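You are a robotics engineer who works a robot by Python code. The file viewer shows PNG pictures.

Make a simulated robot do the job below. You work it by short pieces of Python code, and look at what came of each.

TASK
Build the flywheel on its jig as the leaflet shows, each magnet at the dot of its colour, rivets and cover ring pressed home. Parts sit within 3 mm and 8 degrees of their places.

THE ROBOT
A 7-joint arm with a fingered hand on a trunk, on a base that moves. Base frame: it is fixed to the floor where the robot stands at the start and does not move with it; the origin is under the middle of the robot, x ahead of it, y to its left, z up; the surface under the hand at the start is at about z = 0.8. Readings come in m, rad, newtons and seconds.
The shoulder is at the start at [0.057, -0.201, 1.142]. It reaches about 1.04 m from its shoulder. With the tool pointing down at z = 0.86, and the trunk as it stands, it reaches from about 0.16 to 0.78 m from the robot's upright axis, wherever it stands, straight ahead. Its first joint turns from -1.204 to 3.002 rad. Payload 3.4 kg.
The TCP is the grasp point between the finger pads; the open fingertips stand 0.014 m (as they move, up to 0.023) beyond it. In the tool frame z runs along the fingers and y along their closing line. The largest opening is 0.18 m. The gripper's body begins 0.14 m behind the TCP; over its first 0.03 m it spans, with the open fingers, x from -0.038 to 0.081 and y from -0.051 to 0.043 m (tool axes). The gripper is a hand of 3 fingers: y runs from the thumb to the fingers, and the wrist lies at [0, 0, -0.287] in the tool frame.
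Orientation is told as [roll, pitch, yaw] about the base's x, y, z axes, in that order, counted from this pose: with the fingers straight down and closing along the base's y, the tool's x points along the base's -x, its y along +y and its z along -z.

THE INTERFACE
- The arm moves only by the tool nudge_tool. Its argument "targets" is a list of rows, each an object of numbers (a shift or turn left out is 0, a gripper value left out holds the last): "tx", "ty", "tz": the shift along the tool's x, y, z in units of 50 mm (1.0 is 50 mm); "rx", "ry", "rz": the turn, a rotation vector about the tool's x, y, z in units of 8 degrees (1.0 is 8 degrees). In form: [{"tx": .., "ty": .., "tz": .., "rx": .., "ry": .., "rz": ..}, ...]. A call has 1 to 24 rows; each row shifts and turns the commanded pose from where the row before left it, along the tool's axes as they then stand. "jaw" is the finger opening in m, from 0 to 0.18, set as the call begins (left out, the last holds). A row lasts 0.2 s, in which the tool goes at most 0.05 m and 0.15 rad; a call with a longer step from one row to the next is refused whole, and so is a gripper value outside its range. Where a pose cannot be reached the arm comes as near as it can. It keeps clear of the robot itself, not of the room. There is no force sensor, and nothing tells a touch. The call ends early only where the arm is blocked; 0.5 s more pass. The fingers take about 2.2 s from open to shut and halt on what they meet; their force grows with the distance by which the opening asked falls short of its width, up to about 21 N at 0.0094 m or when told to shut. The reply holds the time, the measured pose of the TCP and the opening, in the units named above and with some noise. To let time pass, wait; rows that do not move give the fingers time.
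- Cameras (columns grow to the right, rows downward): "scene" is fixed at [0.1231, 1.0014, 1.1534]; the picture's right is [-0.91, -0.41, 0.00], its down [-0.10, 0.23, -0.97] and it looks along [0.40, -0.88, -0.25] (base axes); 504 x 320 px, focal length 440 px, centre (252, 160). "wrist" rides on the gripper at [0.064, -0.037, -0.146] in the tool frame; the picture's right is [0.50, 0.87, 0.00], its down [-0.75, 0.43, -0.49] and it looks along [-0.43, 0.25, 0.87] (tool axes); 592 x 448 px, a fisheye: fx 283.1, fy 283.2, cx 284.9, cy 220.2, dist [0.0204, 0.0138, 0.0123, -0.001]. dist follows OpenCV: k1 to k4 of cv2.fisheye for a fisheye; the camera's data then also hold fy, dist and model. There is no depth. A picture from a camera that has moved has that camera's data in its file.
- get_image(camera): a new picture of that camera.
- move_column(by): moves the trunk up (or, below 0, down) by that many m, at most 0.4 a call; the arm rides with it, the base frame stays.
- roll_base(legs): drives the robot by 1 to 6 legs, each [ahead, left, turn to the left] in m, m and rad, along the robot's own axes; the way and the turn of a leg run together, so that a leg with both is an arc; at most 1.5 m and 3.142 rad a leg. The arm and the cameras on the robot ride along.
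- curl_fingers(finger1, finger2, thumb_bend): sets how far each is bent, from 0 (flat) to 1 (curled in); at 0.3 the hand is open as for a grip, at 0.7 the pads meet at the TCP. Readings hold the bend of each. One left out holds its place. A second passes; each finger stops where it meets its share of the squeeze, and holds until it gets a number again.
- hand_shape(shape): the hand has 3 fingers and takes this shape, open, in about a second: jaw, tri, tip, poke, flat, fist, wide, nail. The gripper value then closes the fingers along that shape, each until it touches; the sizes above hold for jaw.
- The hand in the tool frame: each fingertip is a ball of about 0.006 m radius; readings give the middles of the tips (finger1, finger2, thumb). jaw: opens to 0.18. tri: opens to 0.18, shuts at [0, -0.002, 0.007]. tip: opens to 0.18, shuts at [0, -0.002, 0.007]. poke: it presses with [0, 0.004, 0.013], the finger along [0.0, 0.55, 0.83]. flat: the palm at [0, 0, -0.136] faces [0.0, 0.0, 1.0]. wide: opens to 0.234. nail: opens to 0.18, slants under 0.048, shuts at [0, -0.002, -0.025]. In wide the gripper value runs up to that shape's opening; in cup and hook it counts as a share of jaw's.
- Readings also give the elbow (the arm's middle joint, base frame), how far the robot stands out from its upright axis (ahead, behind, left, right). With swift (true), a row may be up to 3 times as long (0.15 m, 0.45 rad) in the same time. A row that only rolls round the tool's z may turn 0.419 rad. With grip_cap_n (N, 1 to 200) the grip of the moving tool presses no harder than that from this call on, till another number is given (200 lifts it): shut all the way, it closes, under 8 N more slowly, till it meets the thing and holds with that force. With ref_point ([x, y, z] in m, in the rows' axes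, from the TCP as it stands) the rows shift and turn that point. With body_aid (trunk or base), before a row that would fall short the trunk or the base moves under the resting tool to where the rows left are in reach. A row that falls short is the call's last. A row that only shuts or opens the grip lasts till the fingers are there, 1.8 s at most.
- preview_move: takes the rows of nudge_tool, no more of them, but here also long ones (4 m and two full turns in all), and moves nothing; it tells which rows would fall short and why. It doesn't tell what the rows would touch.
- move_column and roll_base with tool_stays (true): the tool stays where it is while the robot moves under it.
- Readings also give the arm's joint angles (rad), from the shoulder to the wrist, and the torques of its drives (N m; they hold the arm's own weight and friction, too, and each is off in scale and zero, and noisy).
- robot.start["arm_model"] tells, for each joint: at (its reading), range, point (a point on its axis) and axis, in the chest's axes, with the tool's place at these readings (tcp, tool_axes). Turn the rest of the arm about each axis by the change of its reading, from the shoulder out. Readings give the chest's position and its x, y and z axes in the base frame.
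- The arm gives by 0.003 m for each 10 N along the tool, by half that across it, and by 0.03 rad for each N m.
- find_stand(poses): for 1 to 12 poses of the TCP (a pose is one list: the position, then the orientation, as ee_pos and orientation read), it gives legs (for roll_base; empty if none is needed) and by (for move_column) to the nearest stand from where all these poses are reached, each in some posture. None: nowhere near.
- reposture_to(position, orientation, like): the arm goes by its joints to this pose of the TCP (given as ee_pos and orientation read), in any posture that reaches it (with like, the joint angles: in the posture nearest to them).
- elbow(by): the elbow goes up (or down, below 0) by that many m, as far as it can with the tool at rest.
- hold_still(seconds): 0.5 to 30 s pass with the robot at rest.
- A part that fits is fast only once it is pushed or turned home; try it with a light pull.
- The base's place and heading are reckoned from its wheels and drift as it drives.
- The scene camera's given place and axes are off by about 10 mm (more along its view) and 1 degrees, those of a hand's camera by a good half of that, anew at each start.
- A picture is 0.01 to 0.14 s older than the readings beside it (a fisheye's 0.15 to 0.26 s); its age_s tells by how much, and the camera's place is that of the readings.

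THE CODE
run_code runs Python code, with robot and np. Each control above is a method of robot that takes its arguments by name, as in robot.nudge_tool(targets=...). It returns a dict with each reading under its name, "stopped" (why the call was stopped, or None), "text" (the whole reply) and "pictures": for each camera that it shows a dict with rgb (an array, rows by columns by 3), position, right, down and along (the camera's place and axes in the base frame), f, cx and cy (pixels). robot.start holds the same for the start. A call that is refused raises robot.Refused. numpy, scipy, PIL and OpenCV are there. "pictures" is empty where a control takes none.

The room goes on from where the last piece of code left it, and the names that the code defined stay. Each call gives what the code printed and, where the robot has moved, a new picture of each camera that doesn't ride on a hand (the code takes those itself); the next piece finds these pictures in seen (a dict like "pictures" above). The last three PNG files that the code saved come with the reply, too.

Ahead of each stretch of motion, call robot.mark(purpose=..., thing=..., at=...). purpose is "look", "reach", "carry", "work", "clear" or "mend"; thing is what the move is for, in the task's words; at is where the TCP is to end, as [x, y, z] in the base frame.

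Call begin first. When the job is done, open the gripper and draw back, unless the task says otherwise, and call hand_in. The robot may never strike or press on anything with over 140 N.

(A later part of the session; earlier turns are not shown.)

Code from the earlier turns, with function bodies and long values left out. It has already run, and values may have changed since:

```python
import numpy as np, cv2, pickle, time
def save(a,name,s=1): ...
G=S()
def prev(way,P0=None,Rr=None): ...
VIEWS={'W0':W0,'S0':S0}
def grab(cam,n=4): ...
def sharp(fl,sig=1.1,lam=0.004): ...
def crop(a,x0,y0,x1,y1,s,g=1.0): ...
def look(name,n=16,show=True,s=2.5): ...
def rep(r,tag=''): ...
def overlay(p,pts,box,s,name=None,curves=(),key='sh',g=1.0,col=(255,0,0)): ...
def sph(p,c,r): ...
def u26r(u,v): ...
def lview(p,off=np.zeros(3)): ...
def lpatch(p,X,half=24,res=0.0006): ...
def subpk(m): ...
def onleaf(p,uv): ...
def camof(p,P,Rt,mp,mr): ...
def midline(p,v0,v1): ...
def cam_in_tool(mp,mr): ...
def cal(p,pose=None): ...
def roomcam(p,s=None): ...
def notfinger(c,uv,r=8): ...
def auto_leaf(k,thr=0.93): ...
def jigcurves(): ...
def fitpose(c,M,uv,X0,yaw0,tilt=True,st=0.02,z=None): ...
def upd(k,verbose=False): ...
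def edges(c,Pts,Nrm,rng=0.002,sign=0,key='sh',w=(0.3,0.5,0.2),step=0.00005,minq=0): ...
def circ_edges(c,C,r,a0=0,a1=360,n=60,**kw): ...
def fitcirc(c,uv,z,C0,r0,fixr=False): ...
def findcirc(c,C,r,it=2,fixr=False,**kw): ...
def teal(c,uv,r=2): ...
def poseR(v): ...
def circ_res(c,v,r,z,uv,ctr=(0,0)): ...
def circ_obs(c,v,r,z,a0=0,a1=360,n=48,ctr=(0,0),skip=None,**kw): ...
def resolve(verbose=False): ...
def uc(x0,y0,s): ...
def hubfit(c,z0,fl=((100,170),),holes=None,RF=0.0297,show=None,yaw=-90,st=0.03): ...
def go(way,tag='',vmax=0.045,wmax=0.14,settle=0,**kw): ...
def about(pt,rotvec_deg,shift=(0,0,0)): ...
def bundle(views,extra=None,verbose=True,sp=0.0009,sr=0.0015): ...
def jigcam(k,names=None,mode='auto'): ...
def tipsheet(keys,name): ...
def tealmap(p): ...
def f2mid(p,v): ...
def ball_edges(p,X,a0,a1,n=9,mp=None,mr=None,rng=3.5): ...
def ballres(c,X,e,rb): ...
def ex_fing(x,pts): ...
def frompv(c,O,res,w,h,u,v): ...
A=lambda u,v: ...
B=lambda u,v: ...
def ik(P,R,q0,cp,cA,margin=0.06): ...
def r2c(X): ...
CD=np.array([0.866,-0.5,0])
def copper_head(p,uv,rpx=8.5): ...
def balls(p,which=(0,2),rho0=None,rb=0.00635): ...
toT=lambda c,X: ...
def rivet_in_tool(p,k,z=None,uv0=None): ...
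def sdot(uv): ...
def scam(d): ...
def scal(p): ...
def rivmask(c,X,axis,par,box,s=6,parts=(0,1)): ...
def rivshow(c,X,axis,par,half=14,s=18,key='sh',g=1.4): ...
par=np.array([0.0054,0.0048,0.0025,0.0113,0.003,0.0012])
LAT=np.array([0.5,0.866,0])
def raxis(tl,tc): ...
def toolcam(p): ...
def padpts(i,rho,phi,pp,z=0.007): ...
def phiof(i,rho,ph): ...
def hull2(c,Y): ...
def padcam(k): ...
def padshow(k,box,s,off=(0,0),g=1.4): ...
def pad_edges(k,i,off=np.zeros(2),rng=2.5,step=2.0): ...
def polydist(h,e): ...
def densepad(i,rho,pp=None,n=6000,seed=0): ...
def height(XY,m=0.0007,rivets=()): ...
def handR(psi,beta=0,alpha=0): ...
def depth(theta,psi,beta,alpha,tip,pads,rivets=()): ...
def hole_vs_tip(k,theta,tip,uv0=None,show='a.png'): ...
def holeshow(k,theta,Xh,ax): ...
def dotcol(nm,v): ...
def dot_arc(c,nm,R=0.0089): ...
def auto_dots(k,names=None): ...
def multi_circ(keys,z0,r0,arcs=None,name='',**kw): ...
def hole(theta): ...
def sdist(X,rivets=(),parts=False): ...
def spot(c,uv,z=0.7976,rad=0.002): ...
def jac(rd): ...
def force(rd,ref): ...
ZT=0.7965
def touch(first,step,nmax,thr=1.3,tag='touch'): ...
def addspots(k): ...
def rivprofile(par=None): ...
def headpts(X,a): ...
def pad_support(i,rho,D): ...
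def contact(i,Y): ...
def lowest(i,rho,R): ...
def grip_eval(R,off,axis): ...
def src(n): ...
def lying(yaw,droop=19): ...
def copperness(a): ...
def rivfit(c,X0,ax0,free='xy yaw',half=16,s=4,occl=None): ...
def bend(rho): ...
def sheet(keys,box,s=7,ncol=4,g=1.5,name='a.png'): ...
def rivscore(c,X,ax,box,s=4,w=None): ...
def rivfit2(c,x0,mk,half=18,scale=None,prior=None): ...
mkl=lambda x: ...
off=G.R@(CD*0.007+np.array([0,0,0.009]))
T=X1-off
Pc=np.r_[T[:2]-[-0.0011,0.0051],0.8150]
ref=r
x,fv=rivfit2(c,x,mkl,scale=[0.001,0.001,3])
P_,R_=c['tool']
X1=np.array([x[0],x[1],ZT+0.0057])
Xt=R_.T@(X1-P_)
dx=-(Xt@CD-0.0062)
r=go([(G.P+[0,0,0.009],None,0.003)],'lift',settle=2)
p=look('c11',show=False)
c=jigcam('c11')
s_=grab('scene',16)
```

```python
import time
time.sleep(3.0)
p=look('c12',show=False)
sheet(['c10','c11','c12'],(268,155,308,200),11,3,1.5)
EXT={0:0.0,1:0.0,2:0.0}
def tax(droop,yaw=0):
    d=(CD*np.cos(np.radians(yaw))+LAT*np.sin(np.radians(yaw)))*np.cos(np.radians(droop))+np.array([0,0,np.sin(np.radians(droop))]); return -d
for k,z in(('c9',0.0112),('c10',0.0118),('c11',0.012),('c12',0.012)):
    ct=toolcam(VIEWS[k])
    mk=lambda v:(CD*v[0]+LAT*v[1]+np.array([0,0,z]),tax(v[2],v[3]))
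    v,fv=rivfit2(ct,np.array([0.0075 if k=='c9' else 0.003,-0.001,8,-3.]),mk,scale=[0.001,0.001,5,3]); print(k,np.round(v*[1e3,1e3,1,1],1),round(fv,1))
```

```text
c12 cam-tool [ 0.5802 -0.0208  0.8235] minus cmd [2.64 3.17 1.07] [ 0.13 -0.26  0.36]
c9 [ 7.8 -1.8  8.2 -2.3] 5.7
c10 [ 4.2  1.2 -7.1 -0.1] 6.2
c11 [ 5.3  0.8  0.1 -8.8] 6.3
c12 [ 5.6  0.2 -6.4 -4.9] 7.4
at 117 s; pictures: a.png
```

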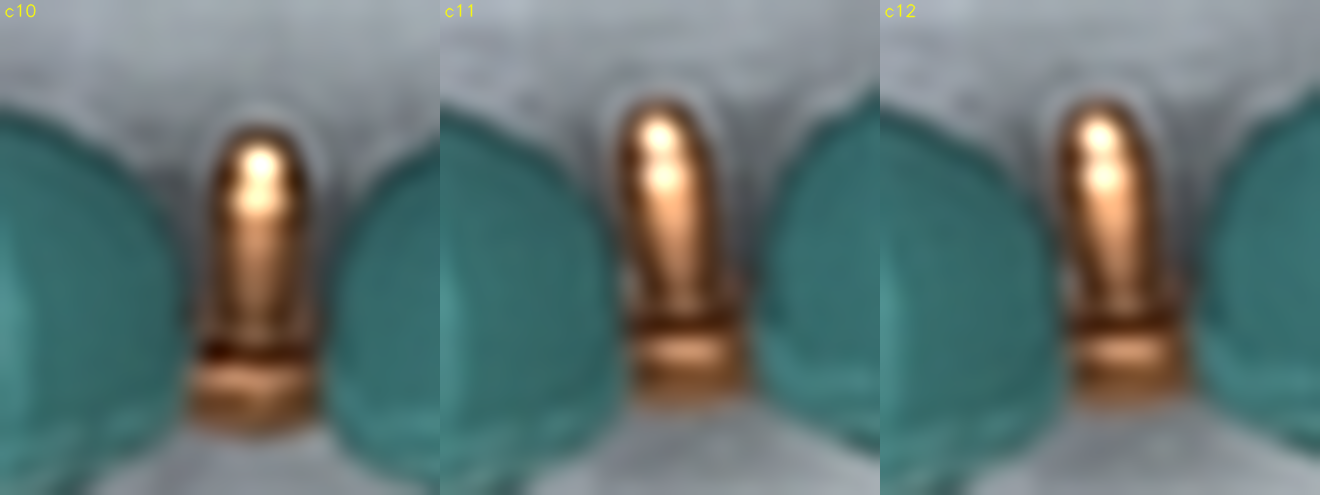

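```python
Pd=np.array([G.P[0]+0.018,G.P[1],0.8152])
robot.mark(purpose='mend',thing='fallen rivet',at=[float(v) for v in Pd])
go([(Pd+[0,0,0.003],None,0.01),(Pd,None,0.003)],'lay',settle=1)
r=robot.curl_fingers(finger1=bend(18),thumb_bend=bend(18)); rep(r,'open')
p=look('c13',show=False); addspots('c13'); c=jigcam('c13'); print(np.round(c['tool'][0],4))
x,fv=rivfit2(c,np.array([0.590,-0.018,182]),mkl,scale=[0.001,0.001,3]); print(x,fv)
save(rivshow(c,*mkl(x),par,half=40,s=10),'a.png')
```

```text
lay t=117.6 pos=[ 0.5984 -0.0208  0.8177] err_mm=[2.8 3.1 2.5] rpy=[  6.9  -1.8 -29.9] rerr=[ 0.08 -0.06  0.2 ] w=0.0039 stop=None
   q [1.78, 1.004, -1.77, 1.454, 1.669, -1.328, -0.618] tips [[0.0115, 0.0057, 0.0088], [-0.0353, 0.0226, 0.008], [-0.0003, -0.0099, 0.0085]] bend [0.67, 0.54, 0.69]
open t=118.7 pos=[ 0.5977 -0.021   0.8177] err_mm=[2.1 2.9 2.5] rpy=[  6.9  -1.8 -29.9] rerr=[ 0.08 -0.06  0.2 ] w=0.0149 stop=None
   q [1.778, 1.004, -1.77, 1.456, 1.667, -1.325, -0.616] tips [[0.0151, 0.0082, 0.0076], [-0.0353, 0.0226, 0.008], [-0.0001, -0.0186, 0.0073]] bend [0.65, 0.54, 0.65]
c13 cam-tool [ 0.5991 -0.0207  0.8161] minus cmd [3.51 3.27 0.87] [ 0.04 -0.2   0.36]
c13 ['spB', 'L7', 'Yf', 'Wf'] d [-1.7  0.  -0.4] [ 0.05  0.03 -0.02] res 0.18 tool-cmd [-0.5  6.1  0.4]
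[ 0.5951 -0.0178  0.8156]
[ 5.90277288e-01 -1.49346265e-02  1.92612487e+02] 8.793954873129177
at 119 s; pictures: scene, a.png
```

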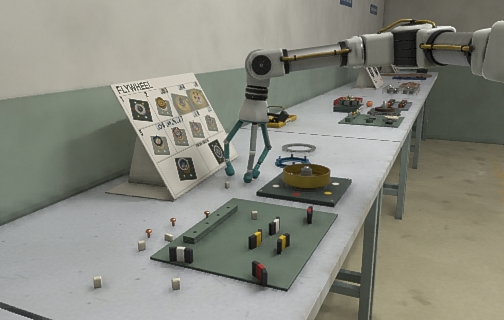

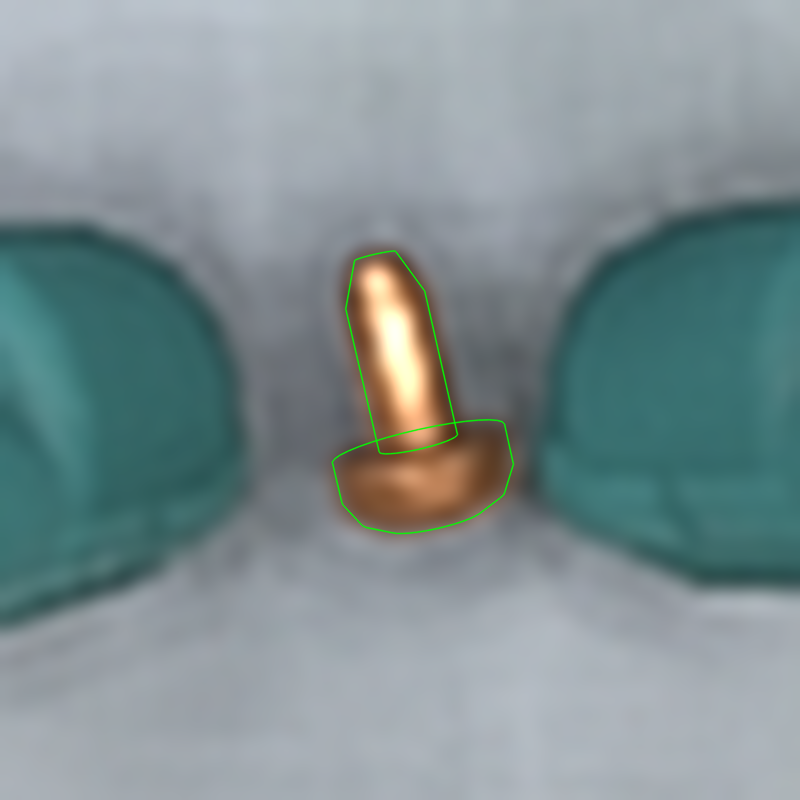

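```python
X1=np.array([x[0],x[1],ZT+0.0057]); psi=x[2]-390
R=handR(psi,3,-8); off=R@(CD*0.0060+np.array([0,0,0.012])); T=X1-off; print(T,psi)
Pc=T-[-0.0005,0.0058,0.0006]; Pc[2]=0.8150
zup=0.833
way=[(np.r_[G.P[:2],zup],None,0.012)]
for f_ in(1/3,2/3): way.append((np.r_[G.P[:2]*(1-f_)+Pc[:2]*f_,zup+0.002],handR(-30+(psi+30)*f_,5-2*f_,-5-3*f_)))
way.append((np.r_[Pc[:2],zup],R))
prev([(w[0],G.R if w[1] is None else w[1]) for w in way]+[(Pc,R)])
```

```text
[ 0.5859667  -0.01523531  0.81490145] -197.38751311491006
every row is in reach
fingertips at the last pose, as now bent (base frame): [[0.6, -0.031, 0.809], [0.547, -0.029, 0.815], [0.593, -0.002, 0.808]]
at 119 s; pictures: scene
```

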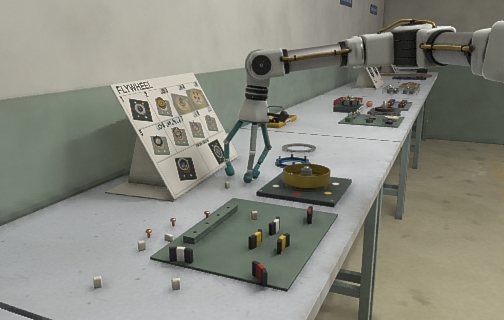

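```python
robot.mark(purpose='mend',thing='fallen rivet',at=[float(v) for v in Pc])
go(way+[(np.r_[Pc[:2],0.826],None,0.007)],'turn',settle=2)
p=look('c14'); addspots('c14'); c=jigcam('c14'); print(np.round(c['tool'][0],4))
x,fv=rivfit2(c,x,mkl,scale=[0.001,0.001,3]); print(x,fv)
save(rivshow(c,*mkl(x),par,half=40,s=10),'a.png')
```

```text
turn t=123.9 pos=[ 0.5894 -0.0179  0.8284] err_mm=[2.9 3.1 2.4] rpy=[  6.5  -5.2 162.5] rerr=[ 0.07 -0.24  0.18] w=0.015 stop=None
   q [1.787, 0.819, -1.799, 1.283, 1.651, -1.578, 2.325] tips [[0.0151, 0.0082, 0.0076], [-0.0353, 0.0226, 0.008], [-0.0001, -0.0186, 0.0073]] bend [0.65, 0.54, 0.65]
turn t=124.3 pos=[ 0.5894 -0.0178  0.8284] err_mm=[2.9 3.2 2.4] rpy=[  6.5  -5.2 162.6] rerr=[ 0.08 -0.24  0.29] w=0.015 stop=None
   q [1.787, 0.819, -1.799, 1.285, 1.649, -1.578, 2.323] tips [[0.0151, 0.0082, 0.0076], [-0.0353, 0.0226, 0.008], [-0.0001, -0.0186, 0.0073]] bend [0.65, 0.54, 0.65]
c14 cam-tool [ 0.5875 -0.017   0.8263] minus cmd [1.04 4.02 0.34] [-0.05 -0.19  0.24]
c14 ['Wf'] d [ 0.9 -1.1 -1.4] [-0.01 -0.01  0.01] res 0.02 tool-cmd [-0.4  5.8 -1. ]
[ 0.5861 -0.0153  0.825 ]
[ 5.88699158e-01 -1.45292175e-02  1.92649964e+02] 2.230108268243085
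at 124 s; pictures: scene, c14.png, a.png
```

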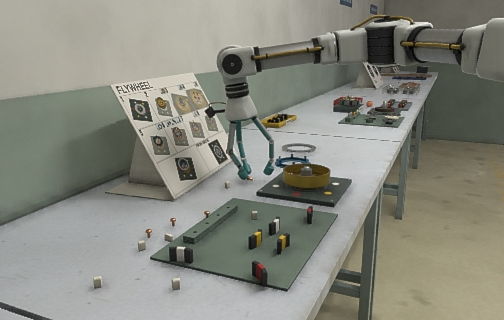

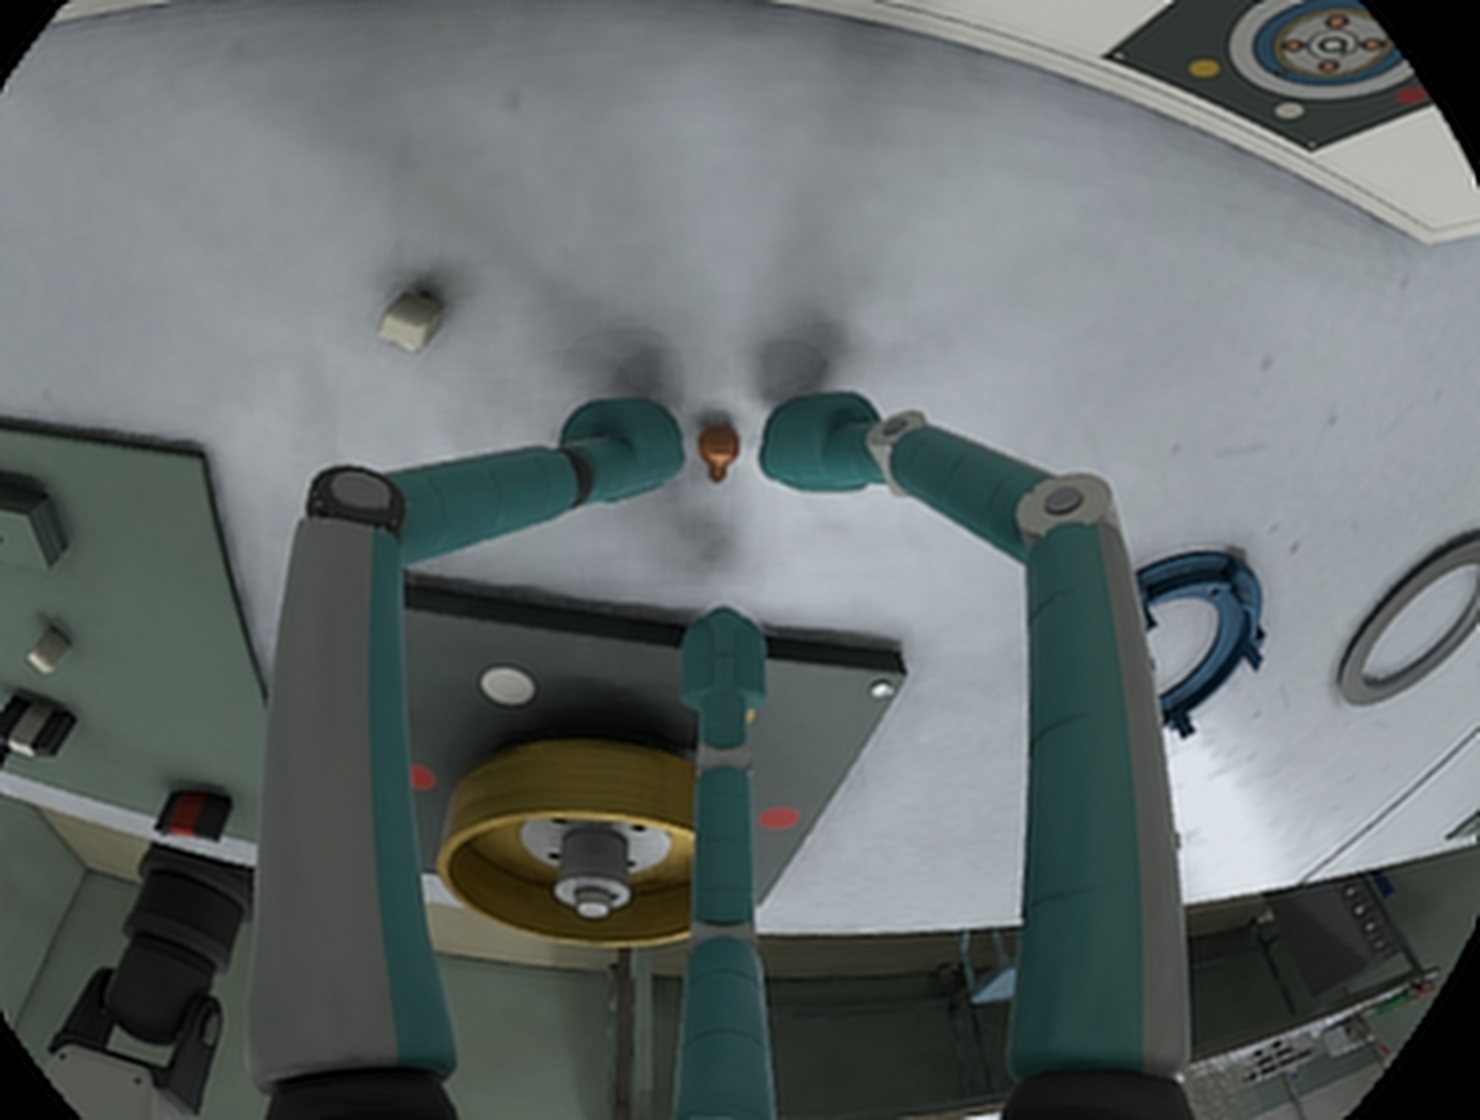

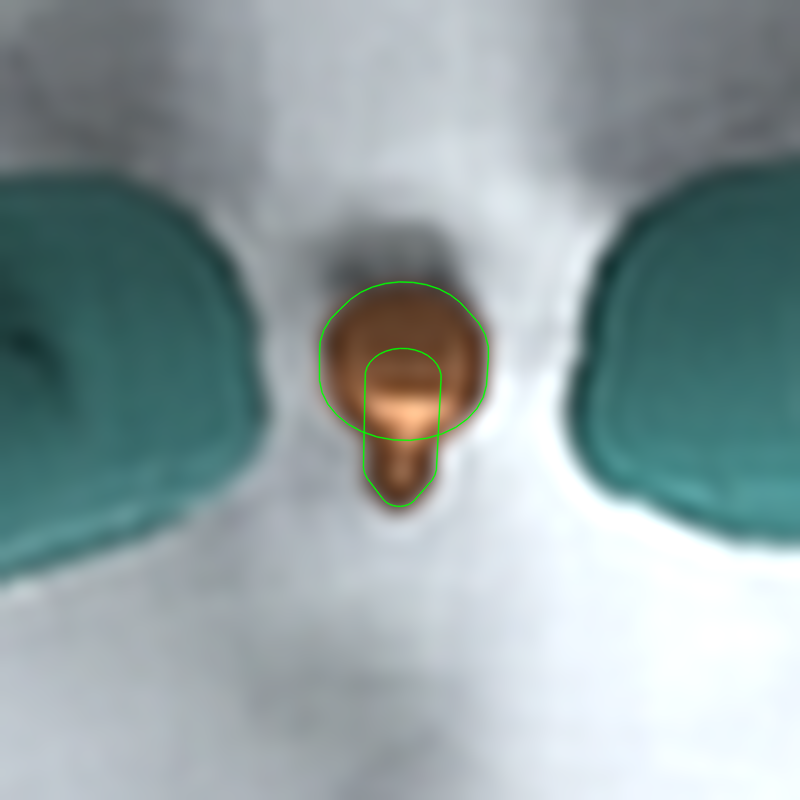

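```python
r=go([(np.r_[G.P[0]-0.0005,G.P[1]+0.0003,0.8170],None,0.005)],'down',settle=1); ref=r
r=go([(np.r_[G.P[:2],0.8143],None)],'touch',settle=2); print(force(r,ref))
p=look('c15',show=False); addspots('c15'); c=jigcam('c15'); print(np.round(c['tool'][0],4))
ct=toolcam(p)
mk=lambda v:(CD*v[0]+LAT*v[1]+np.array([0,0,0.012]),tax(153,v[2]))
v,fv=rivfit2(ct,np.array([0.006,0,0.]),mk,scale=[0.001,0.001,3]); print(np.round(v*[1e3,1e3,1],1),round(fv,1),{i:np.round(b*1e3,1) for i,b in balls(p).items()})
save(rivshow(ct,*mk(v),par,half=40,s=10),'a.png')
```

```text
down t=125.4 pos=[ 0.5878 -0.0185  0.8182] err_mm=[1.8 2.2 1.2] rpy=[  6.5  -5.2 162.6] rerr=[ 0.08 -0.24  0.29] w=0.015 stop=None
   q [1.773, 0.82, -1.799, 1.286, 1.644, -1.564, 2.327] tips [[0.0151, 0.0082, 0.0076], [-0.0353, 0.0226, 0.008], [-0.0001, -0.0186, 0.0073]] bend [0.65, 0.54, 0.65]
touch t=126.4 pos=[ 0.5884 -0.0174  0.818 ] err_mm=[2.4 3.3 3.7] rpy=[  6.4  -5.2 162.6] rerr=[ 0.13 -0.25  0.29] w=0.0144 stop=None
   q [1.77, 0.82, -1.798, 1.288, 1.642, -1.56, 2.327] tips [[0.0151, 0.0082, 0.0076], [-0.0353, 0.0226, 0.008], [0.0001, -0.0166, 0.0083]] bend [0.65, 0.54, 0.66]
[0.5 0.5 2.7]
c15 cam-tool [ 0.5863 -0.017   0.8154] minus cmd [0.37 3.76 1.11] [ 0.04 -0.37  0.21]
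c15 ['Wf'] d [ 1.  -0.7 -1.5] [-0.01 -0.01  0.  ] res 0.02 tool-cmd [-0.9  6.  -0.4]
[ 0.585  -0.0148  0.8139]
[4.7 0.1 1.5] 2.9 {0: array([14.8,  8.5,  7. ]), 2: array([ -0., -18.,   7.])}
at 126 s; pictures: scene, a.png
```

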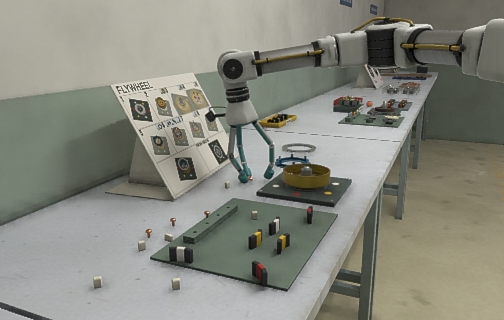

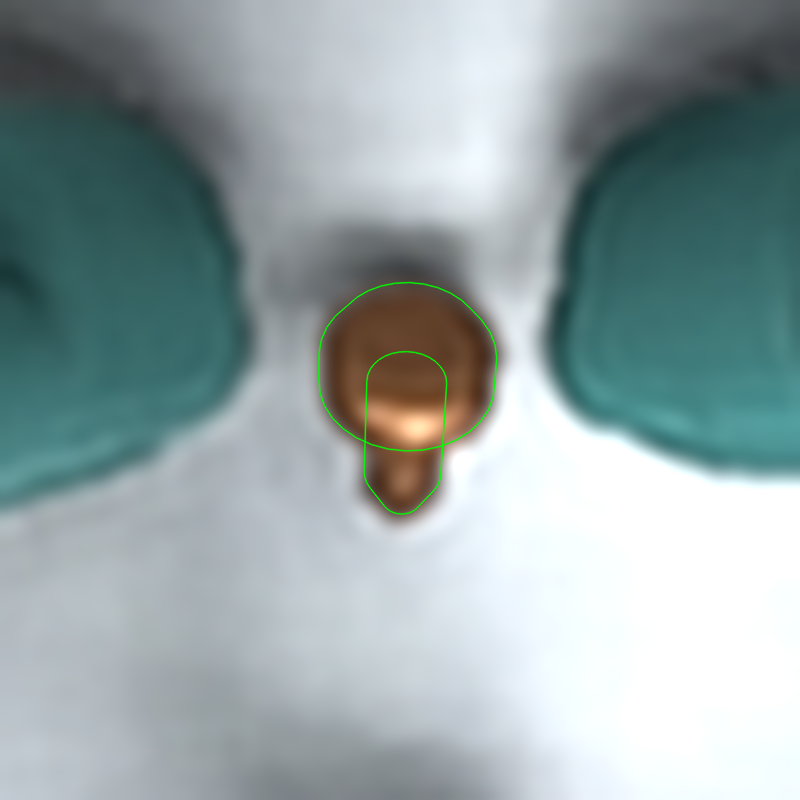

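```python
cd=G.R@CD; cd[2]=0; cd/=np.linalg.norm(cd)
r=go([(G.P-cd*0.0018+[0,0,0.0005],None)],'shift',settle=1); print(force(r,ref))
r=robot.curl_fingers(finger1=bend(9.3),thumb_bend=bend(9.5)); rep(r,'pinch'); print(force(r,ref))
p=look('c16',show=False); ct=toolcam(p)
v,fv=rivfit2(ct,v,mk,scale=[0.001,0.001,3]); print(np.round(v*[1e3,1e3,1],1),round(fv,1),{i:np.round(b*1e3,1) for i,b in balls(p).items()})
r=go([(G.P+[0,0,0.012],None,0.004)],'lift',settle=2)
p=look('c17',show=False); ct=toolcam(p)
v,fv=rivfit2(ct,v,mk,scale=[0.001,0.001,3]); print(np.round(v*[1e3,1e3,1],1),round(fv,1),{i:np.round(b*1e3,1) for i,b in balls(p).items()})
sheet(['c15','c16','c17'],(263,160,313,210),9,3,1.5)
s_=grab('scene',16); s_['sh']=sharp(s_['fl'],0.7,0.03); save(crop(s_['sh'],228,160,276,192,20,1.1),'b.png')
```

```text
shift t=127.3 pos=[ 0.5879 -0.0187  0.817 ] err_mm=[3.7 2.4 2.2] rpy=[  6.5  -5.2 162.6] rerr=[ 0.02 -0.22  0.3 ] w=0.0152 stop=None
   q [1.77, 0.824, -1.798, 1.292, 1.642, -1.56, 2.328] tips [[0.0151, 0.0082, 0.0076], [-0.0353, 0.0226, 0.008], [-0.0005, -0.0177, 0.007]] bend [0.65, 0.54, 0.65]
[0.1 0.3 1.6]
pinch t=128.8 pos=[ 0.5876 -0.0186  0.8169] err_mm=[3.4 2.5 2.1] rpy=[  6.5  -5.2 162.6] rerr=[ 0.02 -0.22  0.3 ] w=0.0049 stop=None
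   q [1.77, 0.824, -1.798, 1.293, 1.641, -1.56, 2.33] tips [[0.0096, 0.0079, 0.0083], [-0.0353, 0.0226, 0.008], [0.0, -0.0102, 0.0085]] bend [0.67, 0.54, 0.69]
[-0.1  0.1  2.5]
c16 cam-tool [ 0.5863 -0.0181  0.8152] minus cmd [2.04 3.02 0.41] [-0.06 -0.34  0.22]
[4.3 1.4 2.9] 2.5 {0: array([10.9,  6.3,  7. ]), 2: array([ -0. , -10.2,   7. ])}
lift t=129.9 pos=[ 0.5854 -0.0179  0.829 ] err_mm=[1.2 3.2 2.2] rpy=[  6.6  -5.3 162.7] rerr=[-0.07 -0.13  0.37] w=0.0043 stop=None
   q [1.799, 0.824, -1.819, 1.297, 1.66, -1.567, 2.328] tips [[0.0112, 0.0049, 0.0078], [-0.0353, 0.0226, 0.008], [0.0005, -0.0106, 0.0073]] bend [0.67, 0.54, 0.68]
c17 cam-tool [ 0.585  -0.0172  0.8279] minus cmd [0.74 3.87 1.13] [ 0.03 -0.23  0.32]
[ 5.5  0.1 -3.8] 2.5 {0: array([11. ,  6.4,  7. ]), 2: array([ -0. , -11.3,   7. ])}
at 130 s; pictures: scene, a.png, b.png
```

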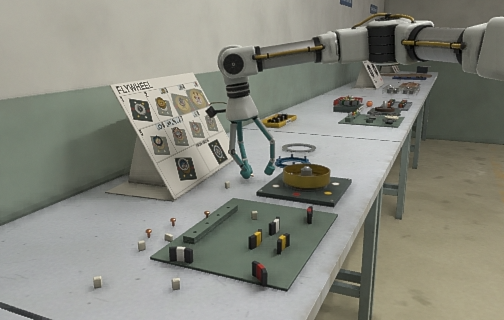

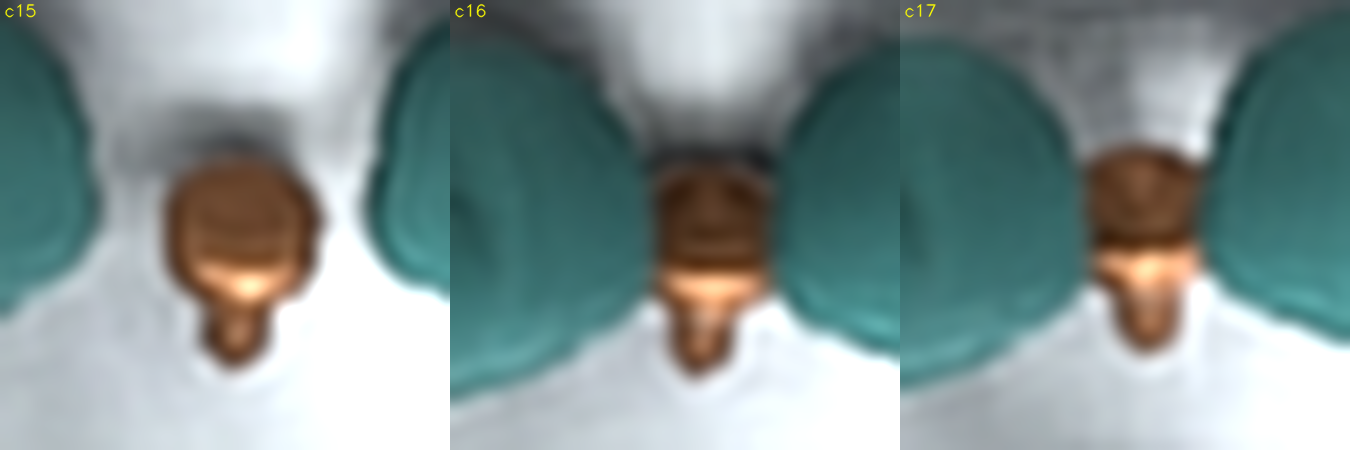

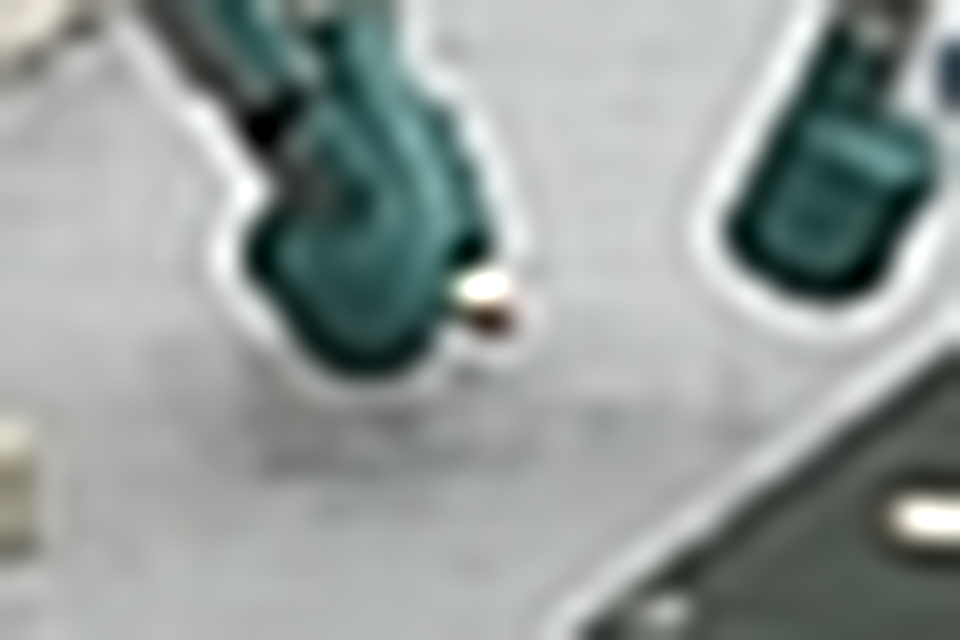

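```python
R=handR(-206,3,-8)
Pc=np.array([0.5365,-0.075-0.0058,0.8245])
robot.mark(purpose='mend',thing='fallen rivet: swing it upright against the jig plate',at=[float(v) for v in Pc])
go([(np.array([0.560,-0.072,0.829]),R,0.025),(Pc,None,0.012)],'to plate',settle=2)
p=look('c18'); c=jigcam('c18'); print(np.round(c['tool'][0],4)); ct=toolcam(p)
v,fv=rivfit2(ct,v,mk,scale=[0.001,0.001,3]); print(np.round(v*[1e3,1e3,1],1),round(fv,1),{i:np.round(b*1e3,1) for i,b in balls(p).items()})
ys=np.linspace(-0.098,0.05,30)
overlay(c,[],(225,150,365,255),9,'a.png',curves=[np.c_[0*ys+0.5205,ys,0*ys+z] for z in(ZT,0.8095)],g=1.5)
s_=grab('scene',16); s_['sh']=sharp(s_['fl'],0.7,0.03); save(crop(s_['sh'],255,145,315,185,18,1.1),'b.png')
```

```text
to plate t=131.6 pos=[ 0.5395 -0.0782  0.8258] err_mm=[3.  2.6 1.3] rpy=[  6.7  -4.9 153.7] rerr=[-0.29 -0.4  -0.01] w=0.0043 stop=None
   q [1.801, 0.995, -1.805, 1.41, 1.634, -1.58, 2.429] tips [[0.0112, 0.0049, 0.0078], [-0.0353, 0.0226, 0.008], [0.0005, -0.0106, 0.0073]] bend [0.67, 0.54, 0.68]
c18 cam-tool [ 0.5379 -0.0781  0.8238] minus cmd [ 1.44  2.69 -0.7 ] [-0.33 -0.43  0.02]
c18 ['Yf'] d [ 1.6  0.6 -1.3] [-0.   -0.01 -0.01] res 0.02 tool-cmd [ 0.8  6.2 -2. ]
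[ 0.5373 -0.0746  0.8225]
[ 5.1  0.1 -3.8] 5.4 {0: array([10.6,  6.1,  7. ]), 2: array([ -0. , -10.6,   7. ])}
at 132 s; pictures: scene, c18.png, a.png, b.png
```

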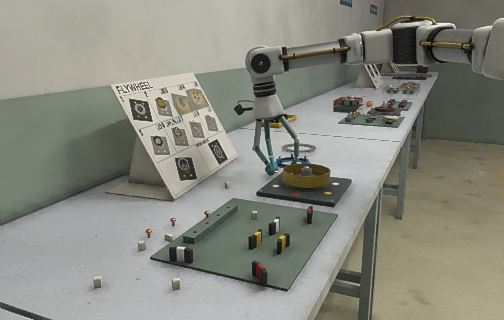

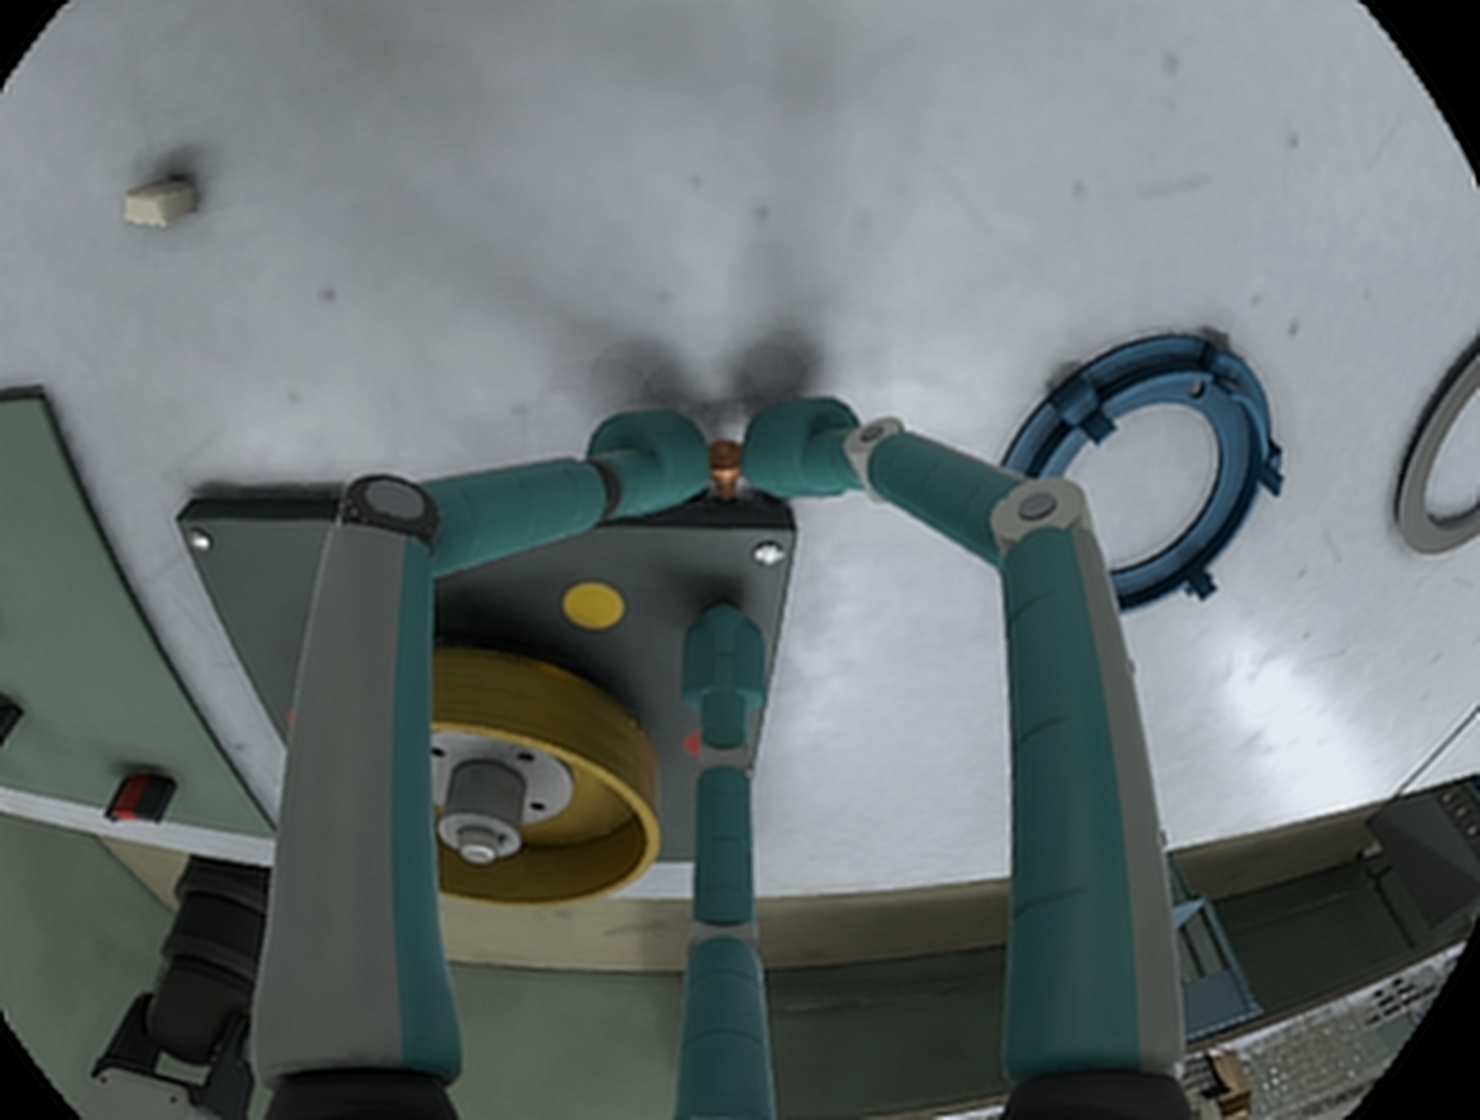

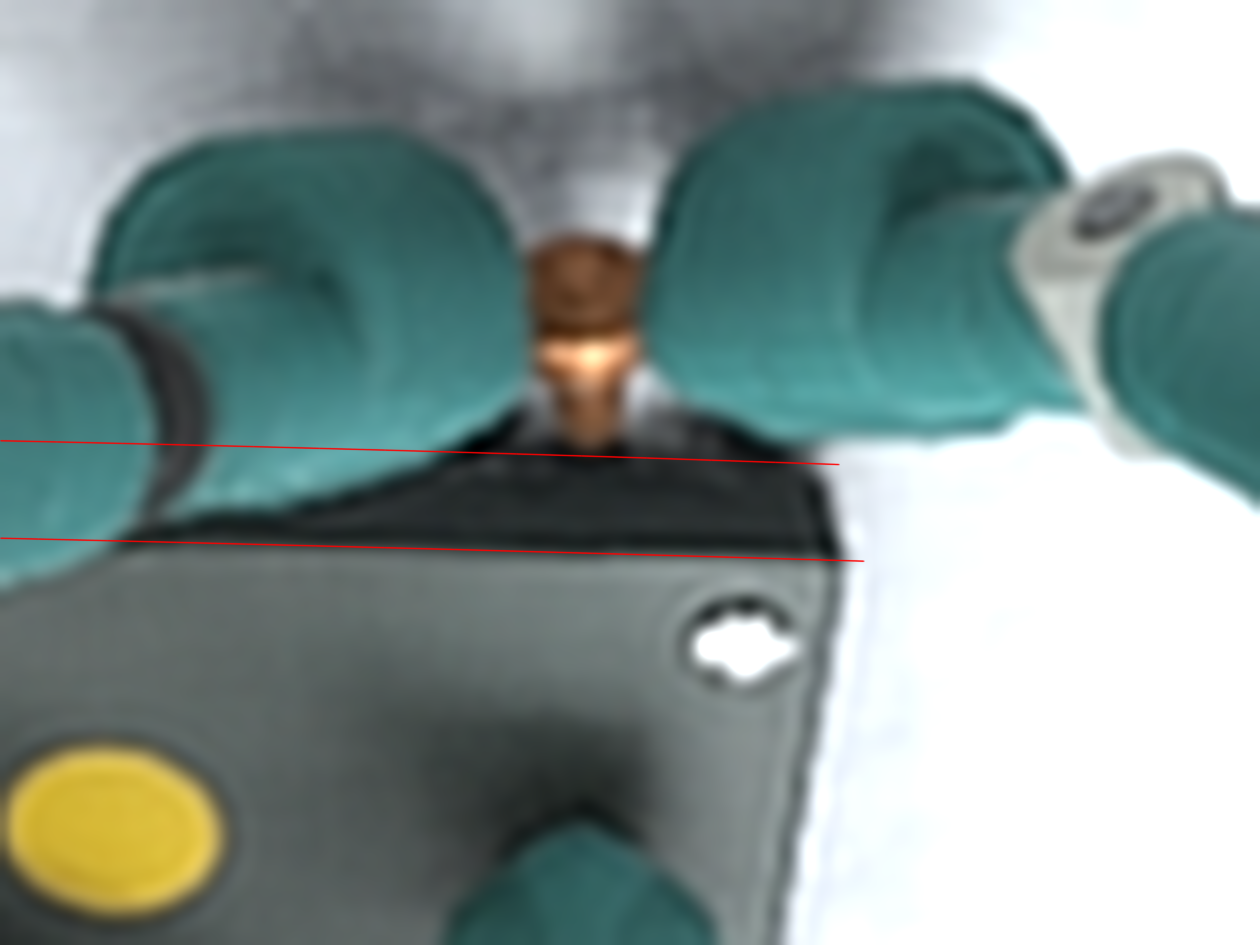

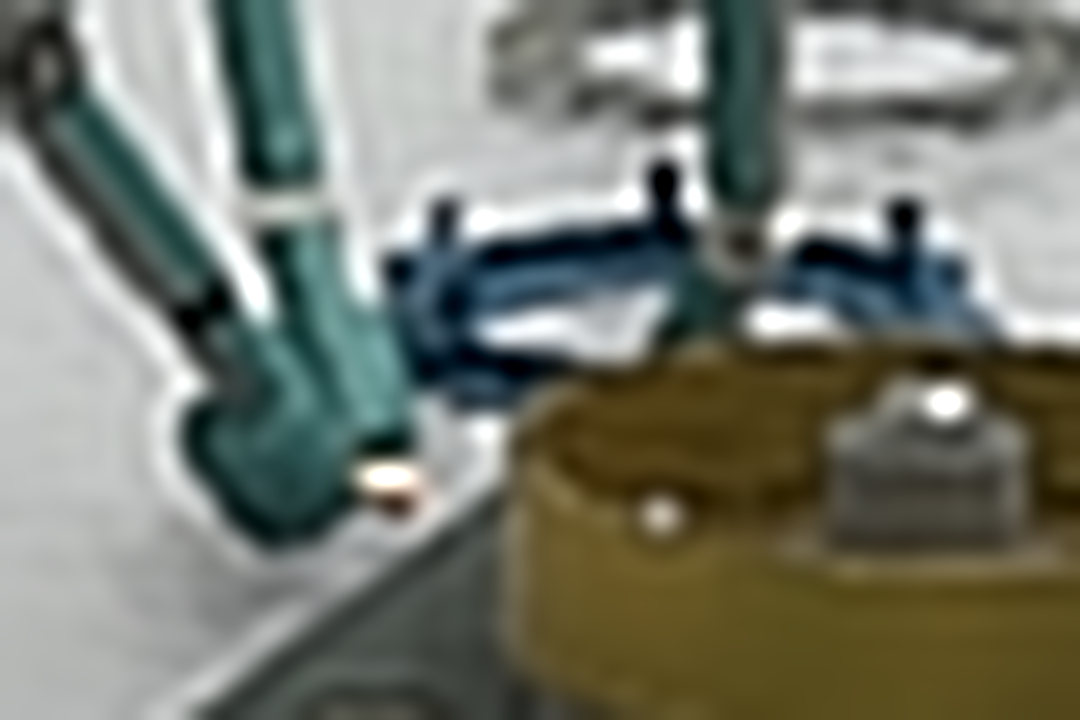

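```python
PA=G.P.copy(); ref=G.last
go([(PA+[-0.0068,0,0],None,0.004),(PA+[-0.0083,0,0.0010],None),(PA+[-0.0100,0,0.0021],None)],'arc',settle=2); print(force(G.last,ref))
def rivstate(k,v0,z=0.012):
    p=look(k,show=False); ct=toolcam(p)
    mk=lambda v:(CD*v[0]+LAT*v[1]+np.array([0,0,z]),-(np.array([0,0,1.])*np.cos(np.radians(v[2]))+CD*np.sin(np.radians(v[2]))+LAT*np.tan(np.radians(v[3]))))
    v,fv=rivfit2(ct,np.array(v0,float),mk,scale=[0.001,0.001,4,3]); print('cam,lat,tilt to cam,tilt lat',np.round(v*[1e3,1e3,1,1],1),round(fv,1),{i:round(float(np.hypot(*b[:2]))*1e3,1) for i,b in balls(p).items()})
    return v,mk,ct
v,mk,ct=rivstate('c19',[0.006,0,-45,0])
sheet(['c18','c19'],(263,160,313,220),12,2,1.6)
```

```text
arc t=133.1 pos=[ 0.5287 -0.0782  0.8296] err_mm=[2.2 2.6 3. ] rpy=[  6.7  -4.9 153.6] rerr=[-0.29 -0.4  -0.07] w=0.0042 stop=None
   q [1.822, 1.019, -1.831, 1.454, 1.642, -1.573, 2.447] tips [[0.0124, 0.0037, 0.0081], [-0.0353, 0.0226, 0.008], [-0.0004, -0.0108, 0.0079]] bend [0.67, 0.54, 0.68]
[1.  0.3 0.8]
c19 cam-tool [ 0.5293 -0.0777  0.8284] minus cmd [2.8  3.11 1.79] [-0.19 -0.41  0.03]
cam,lat,tilt to cam,tilt lat [  7.5  -0.4 -58.7   8.4] 3.0 {0: 13.3, 2: 11.0}
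at 133 s; pictures: scene, a.png
```

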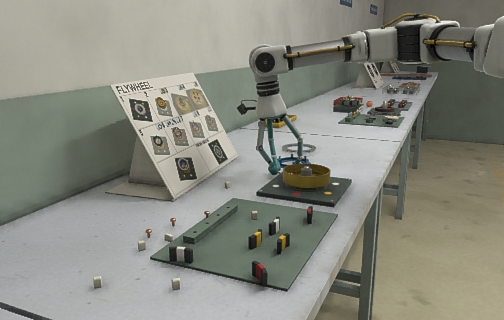

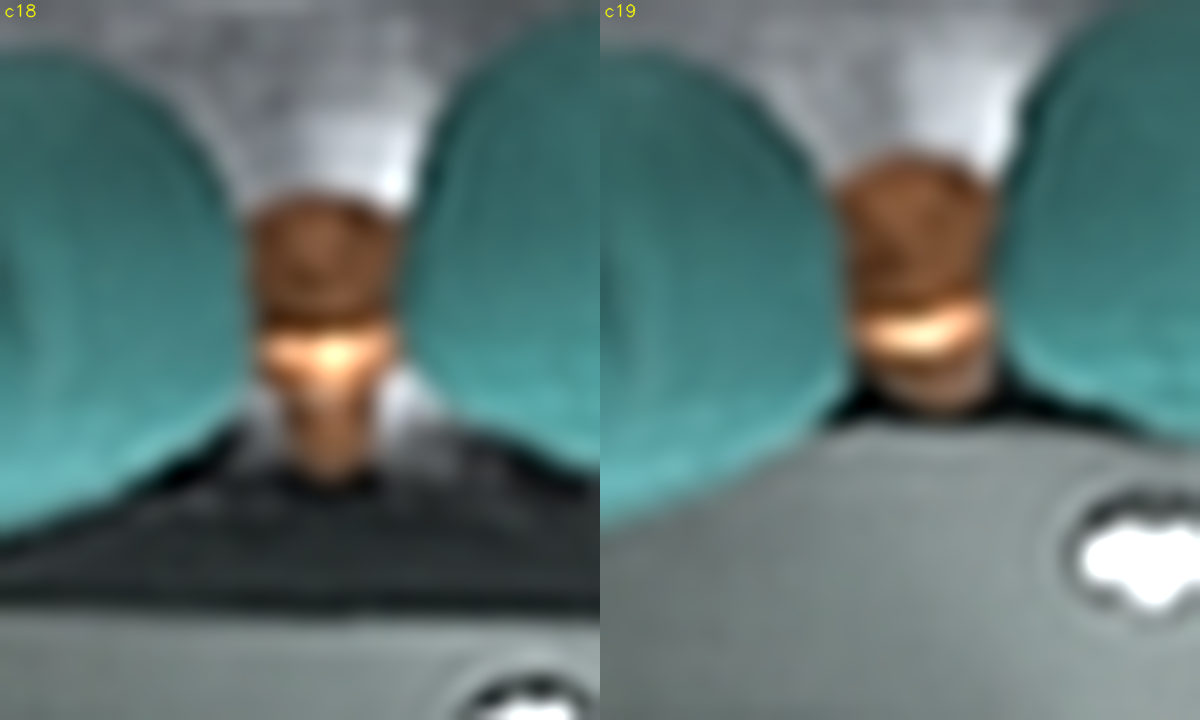

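```python
go([(G.P+[-0.0015,0,0.0006],None),(G.P+[-0.0030,0,0.0012],None)],'arc',settle=2); print(force(G.last,ref))
v,mk,ct=rivstate('c20',[0.0075,0,-40,0])
sheet(['c18','c19','c20'],(263,160,313,220),9,3,1.6)
```

```text
arc t=134.1 pos=[ 0.5258 -0.078   0.8303] err_mm=[2.3 2.8 2.5] rpy=[  6.7  -5.  153.7] rerr=[-0.27 -0.35  0.05] w=0.0001 stop=None
   q [1.824, 1.028, -1.829, 1.466, 1.641, -1.576, 2.452] tips [[0.007, 0.0027, 0.007], [-0.0353, 0.0226, 0.008], [0.0001, -0.0083, 0.0074]] bend [0.69, 0.54, 0.69]
[-0.6 -0.1  1.2]
c20 cam-tool [ 0.5258 -0.0783  0.8289] minus cmd [2.32 2.52 1.11] [-0.18 -0.34  0.04]
cam,lat,tilt to cam,tilt lat [ 16.7  -3.4 -34.4  -5.2] 13.3 {0: 8.7, 2: 9.1}
at 134 s; pictures: scene, a.png
```

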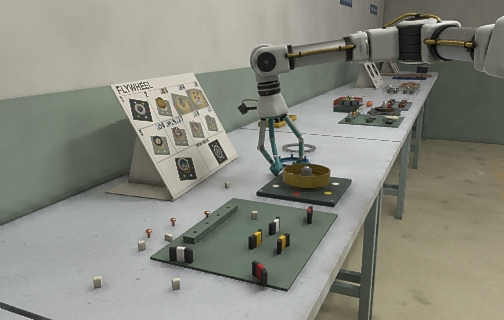

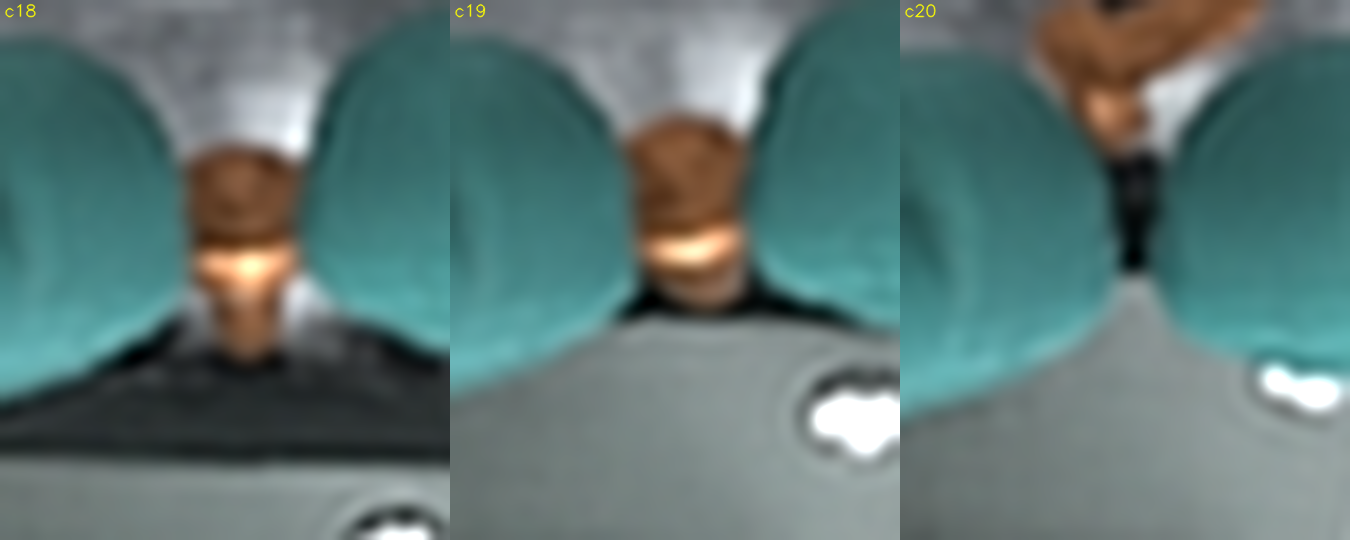

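```python
p=look('c21',show=False); c=jigcam('c21')
save(crop(p['sh'],235,120,345,220,10,1.5),'a.png')
s_=grab('scene',16); s_['sh']=sharp(s_['fl'],0.7,0.03); save(crop(s_['sh'],255,150,315,190,18,1.1),'b.png')
```

```text
c21 cam-tool [ 0.5258 -0.0783  0.8289] minus cmd [2.33 2.52 1.11] [-0.18 -0.34  0.04]
c21 ['Yf'] d [ 1.2  0.  -0.9] [-0.   -0.01 -0.  ] res 0.01 tool-cmd [1.2 5.4 0.2]
at 134 s; pictures: a.png, b.png
```

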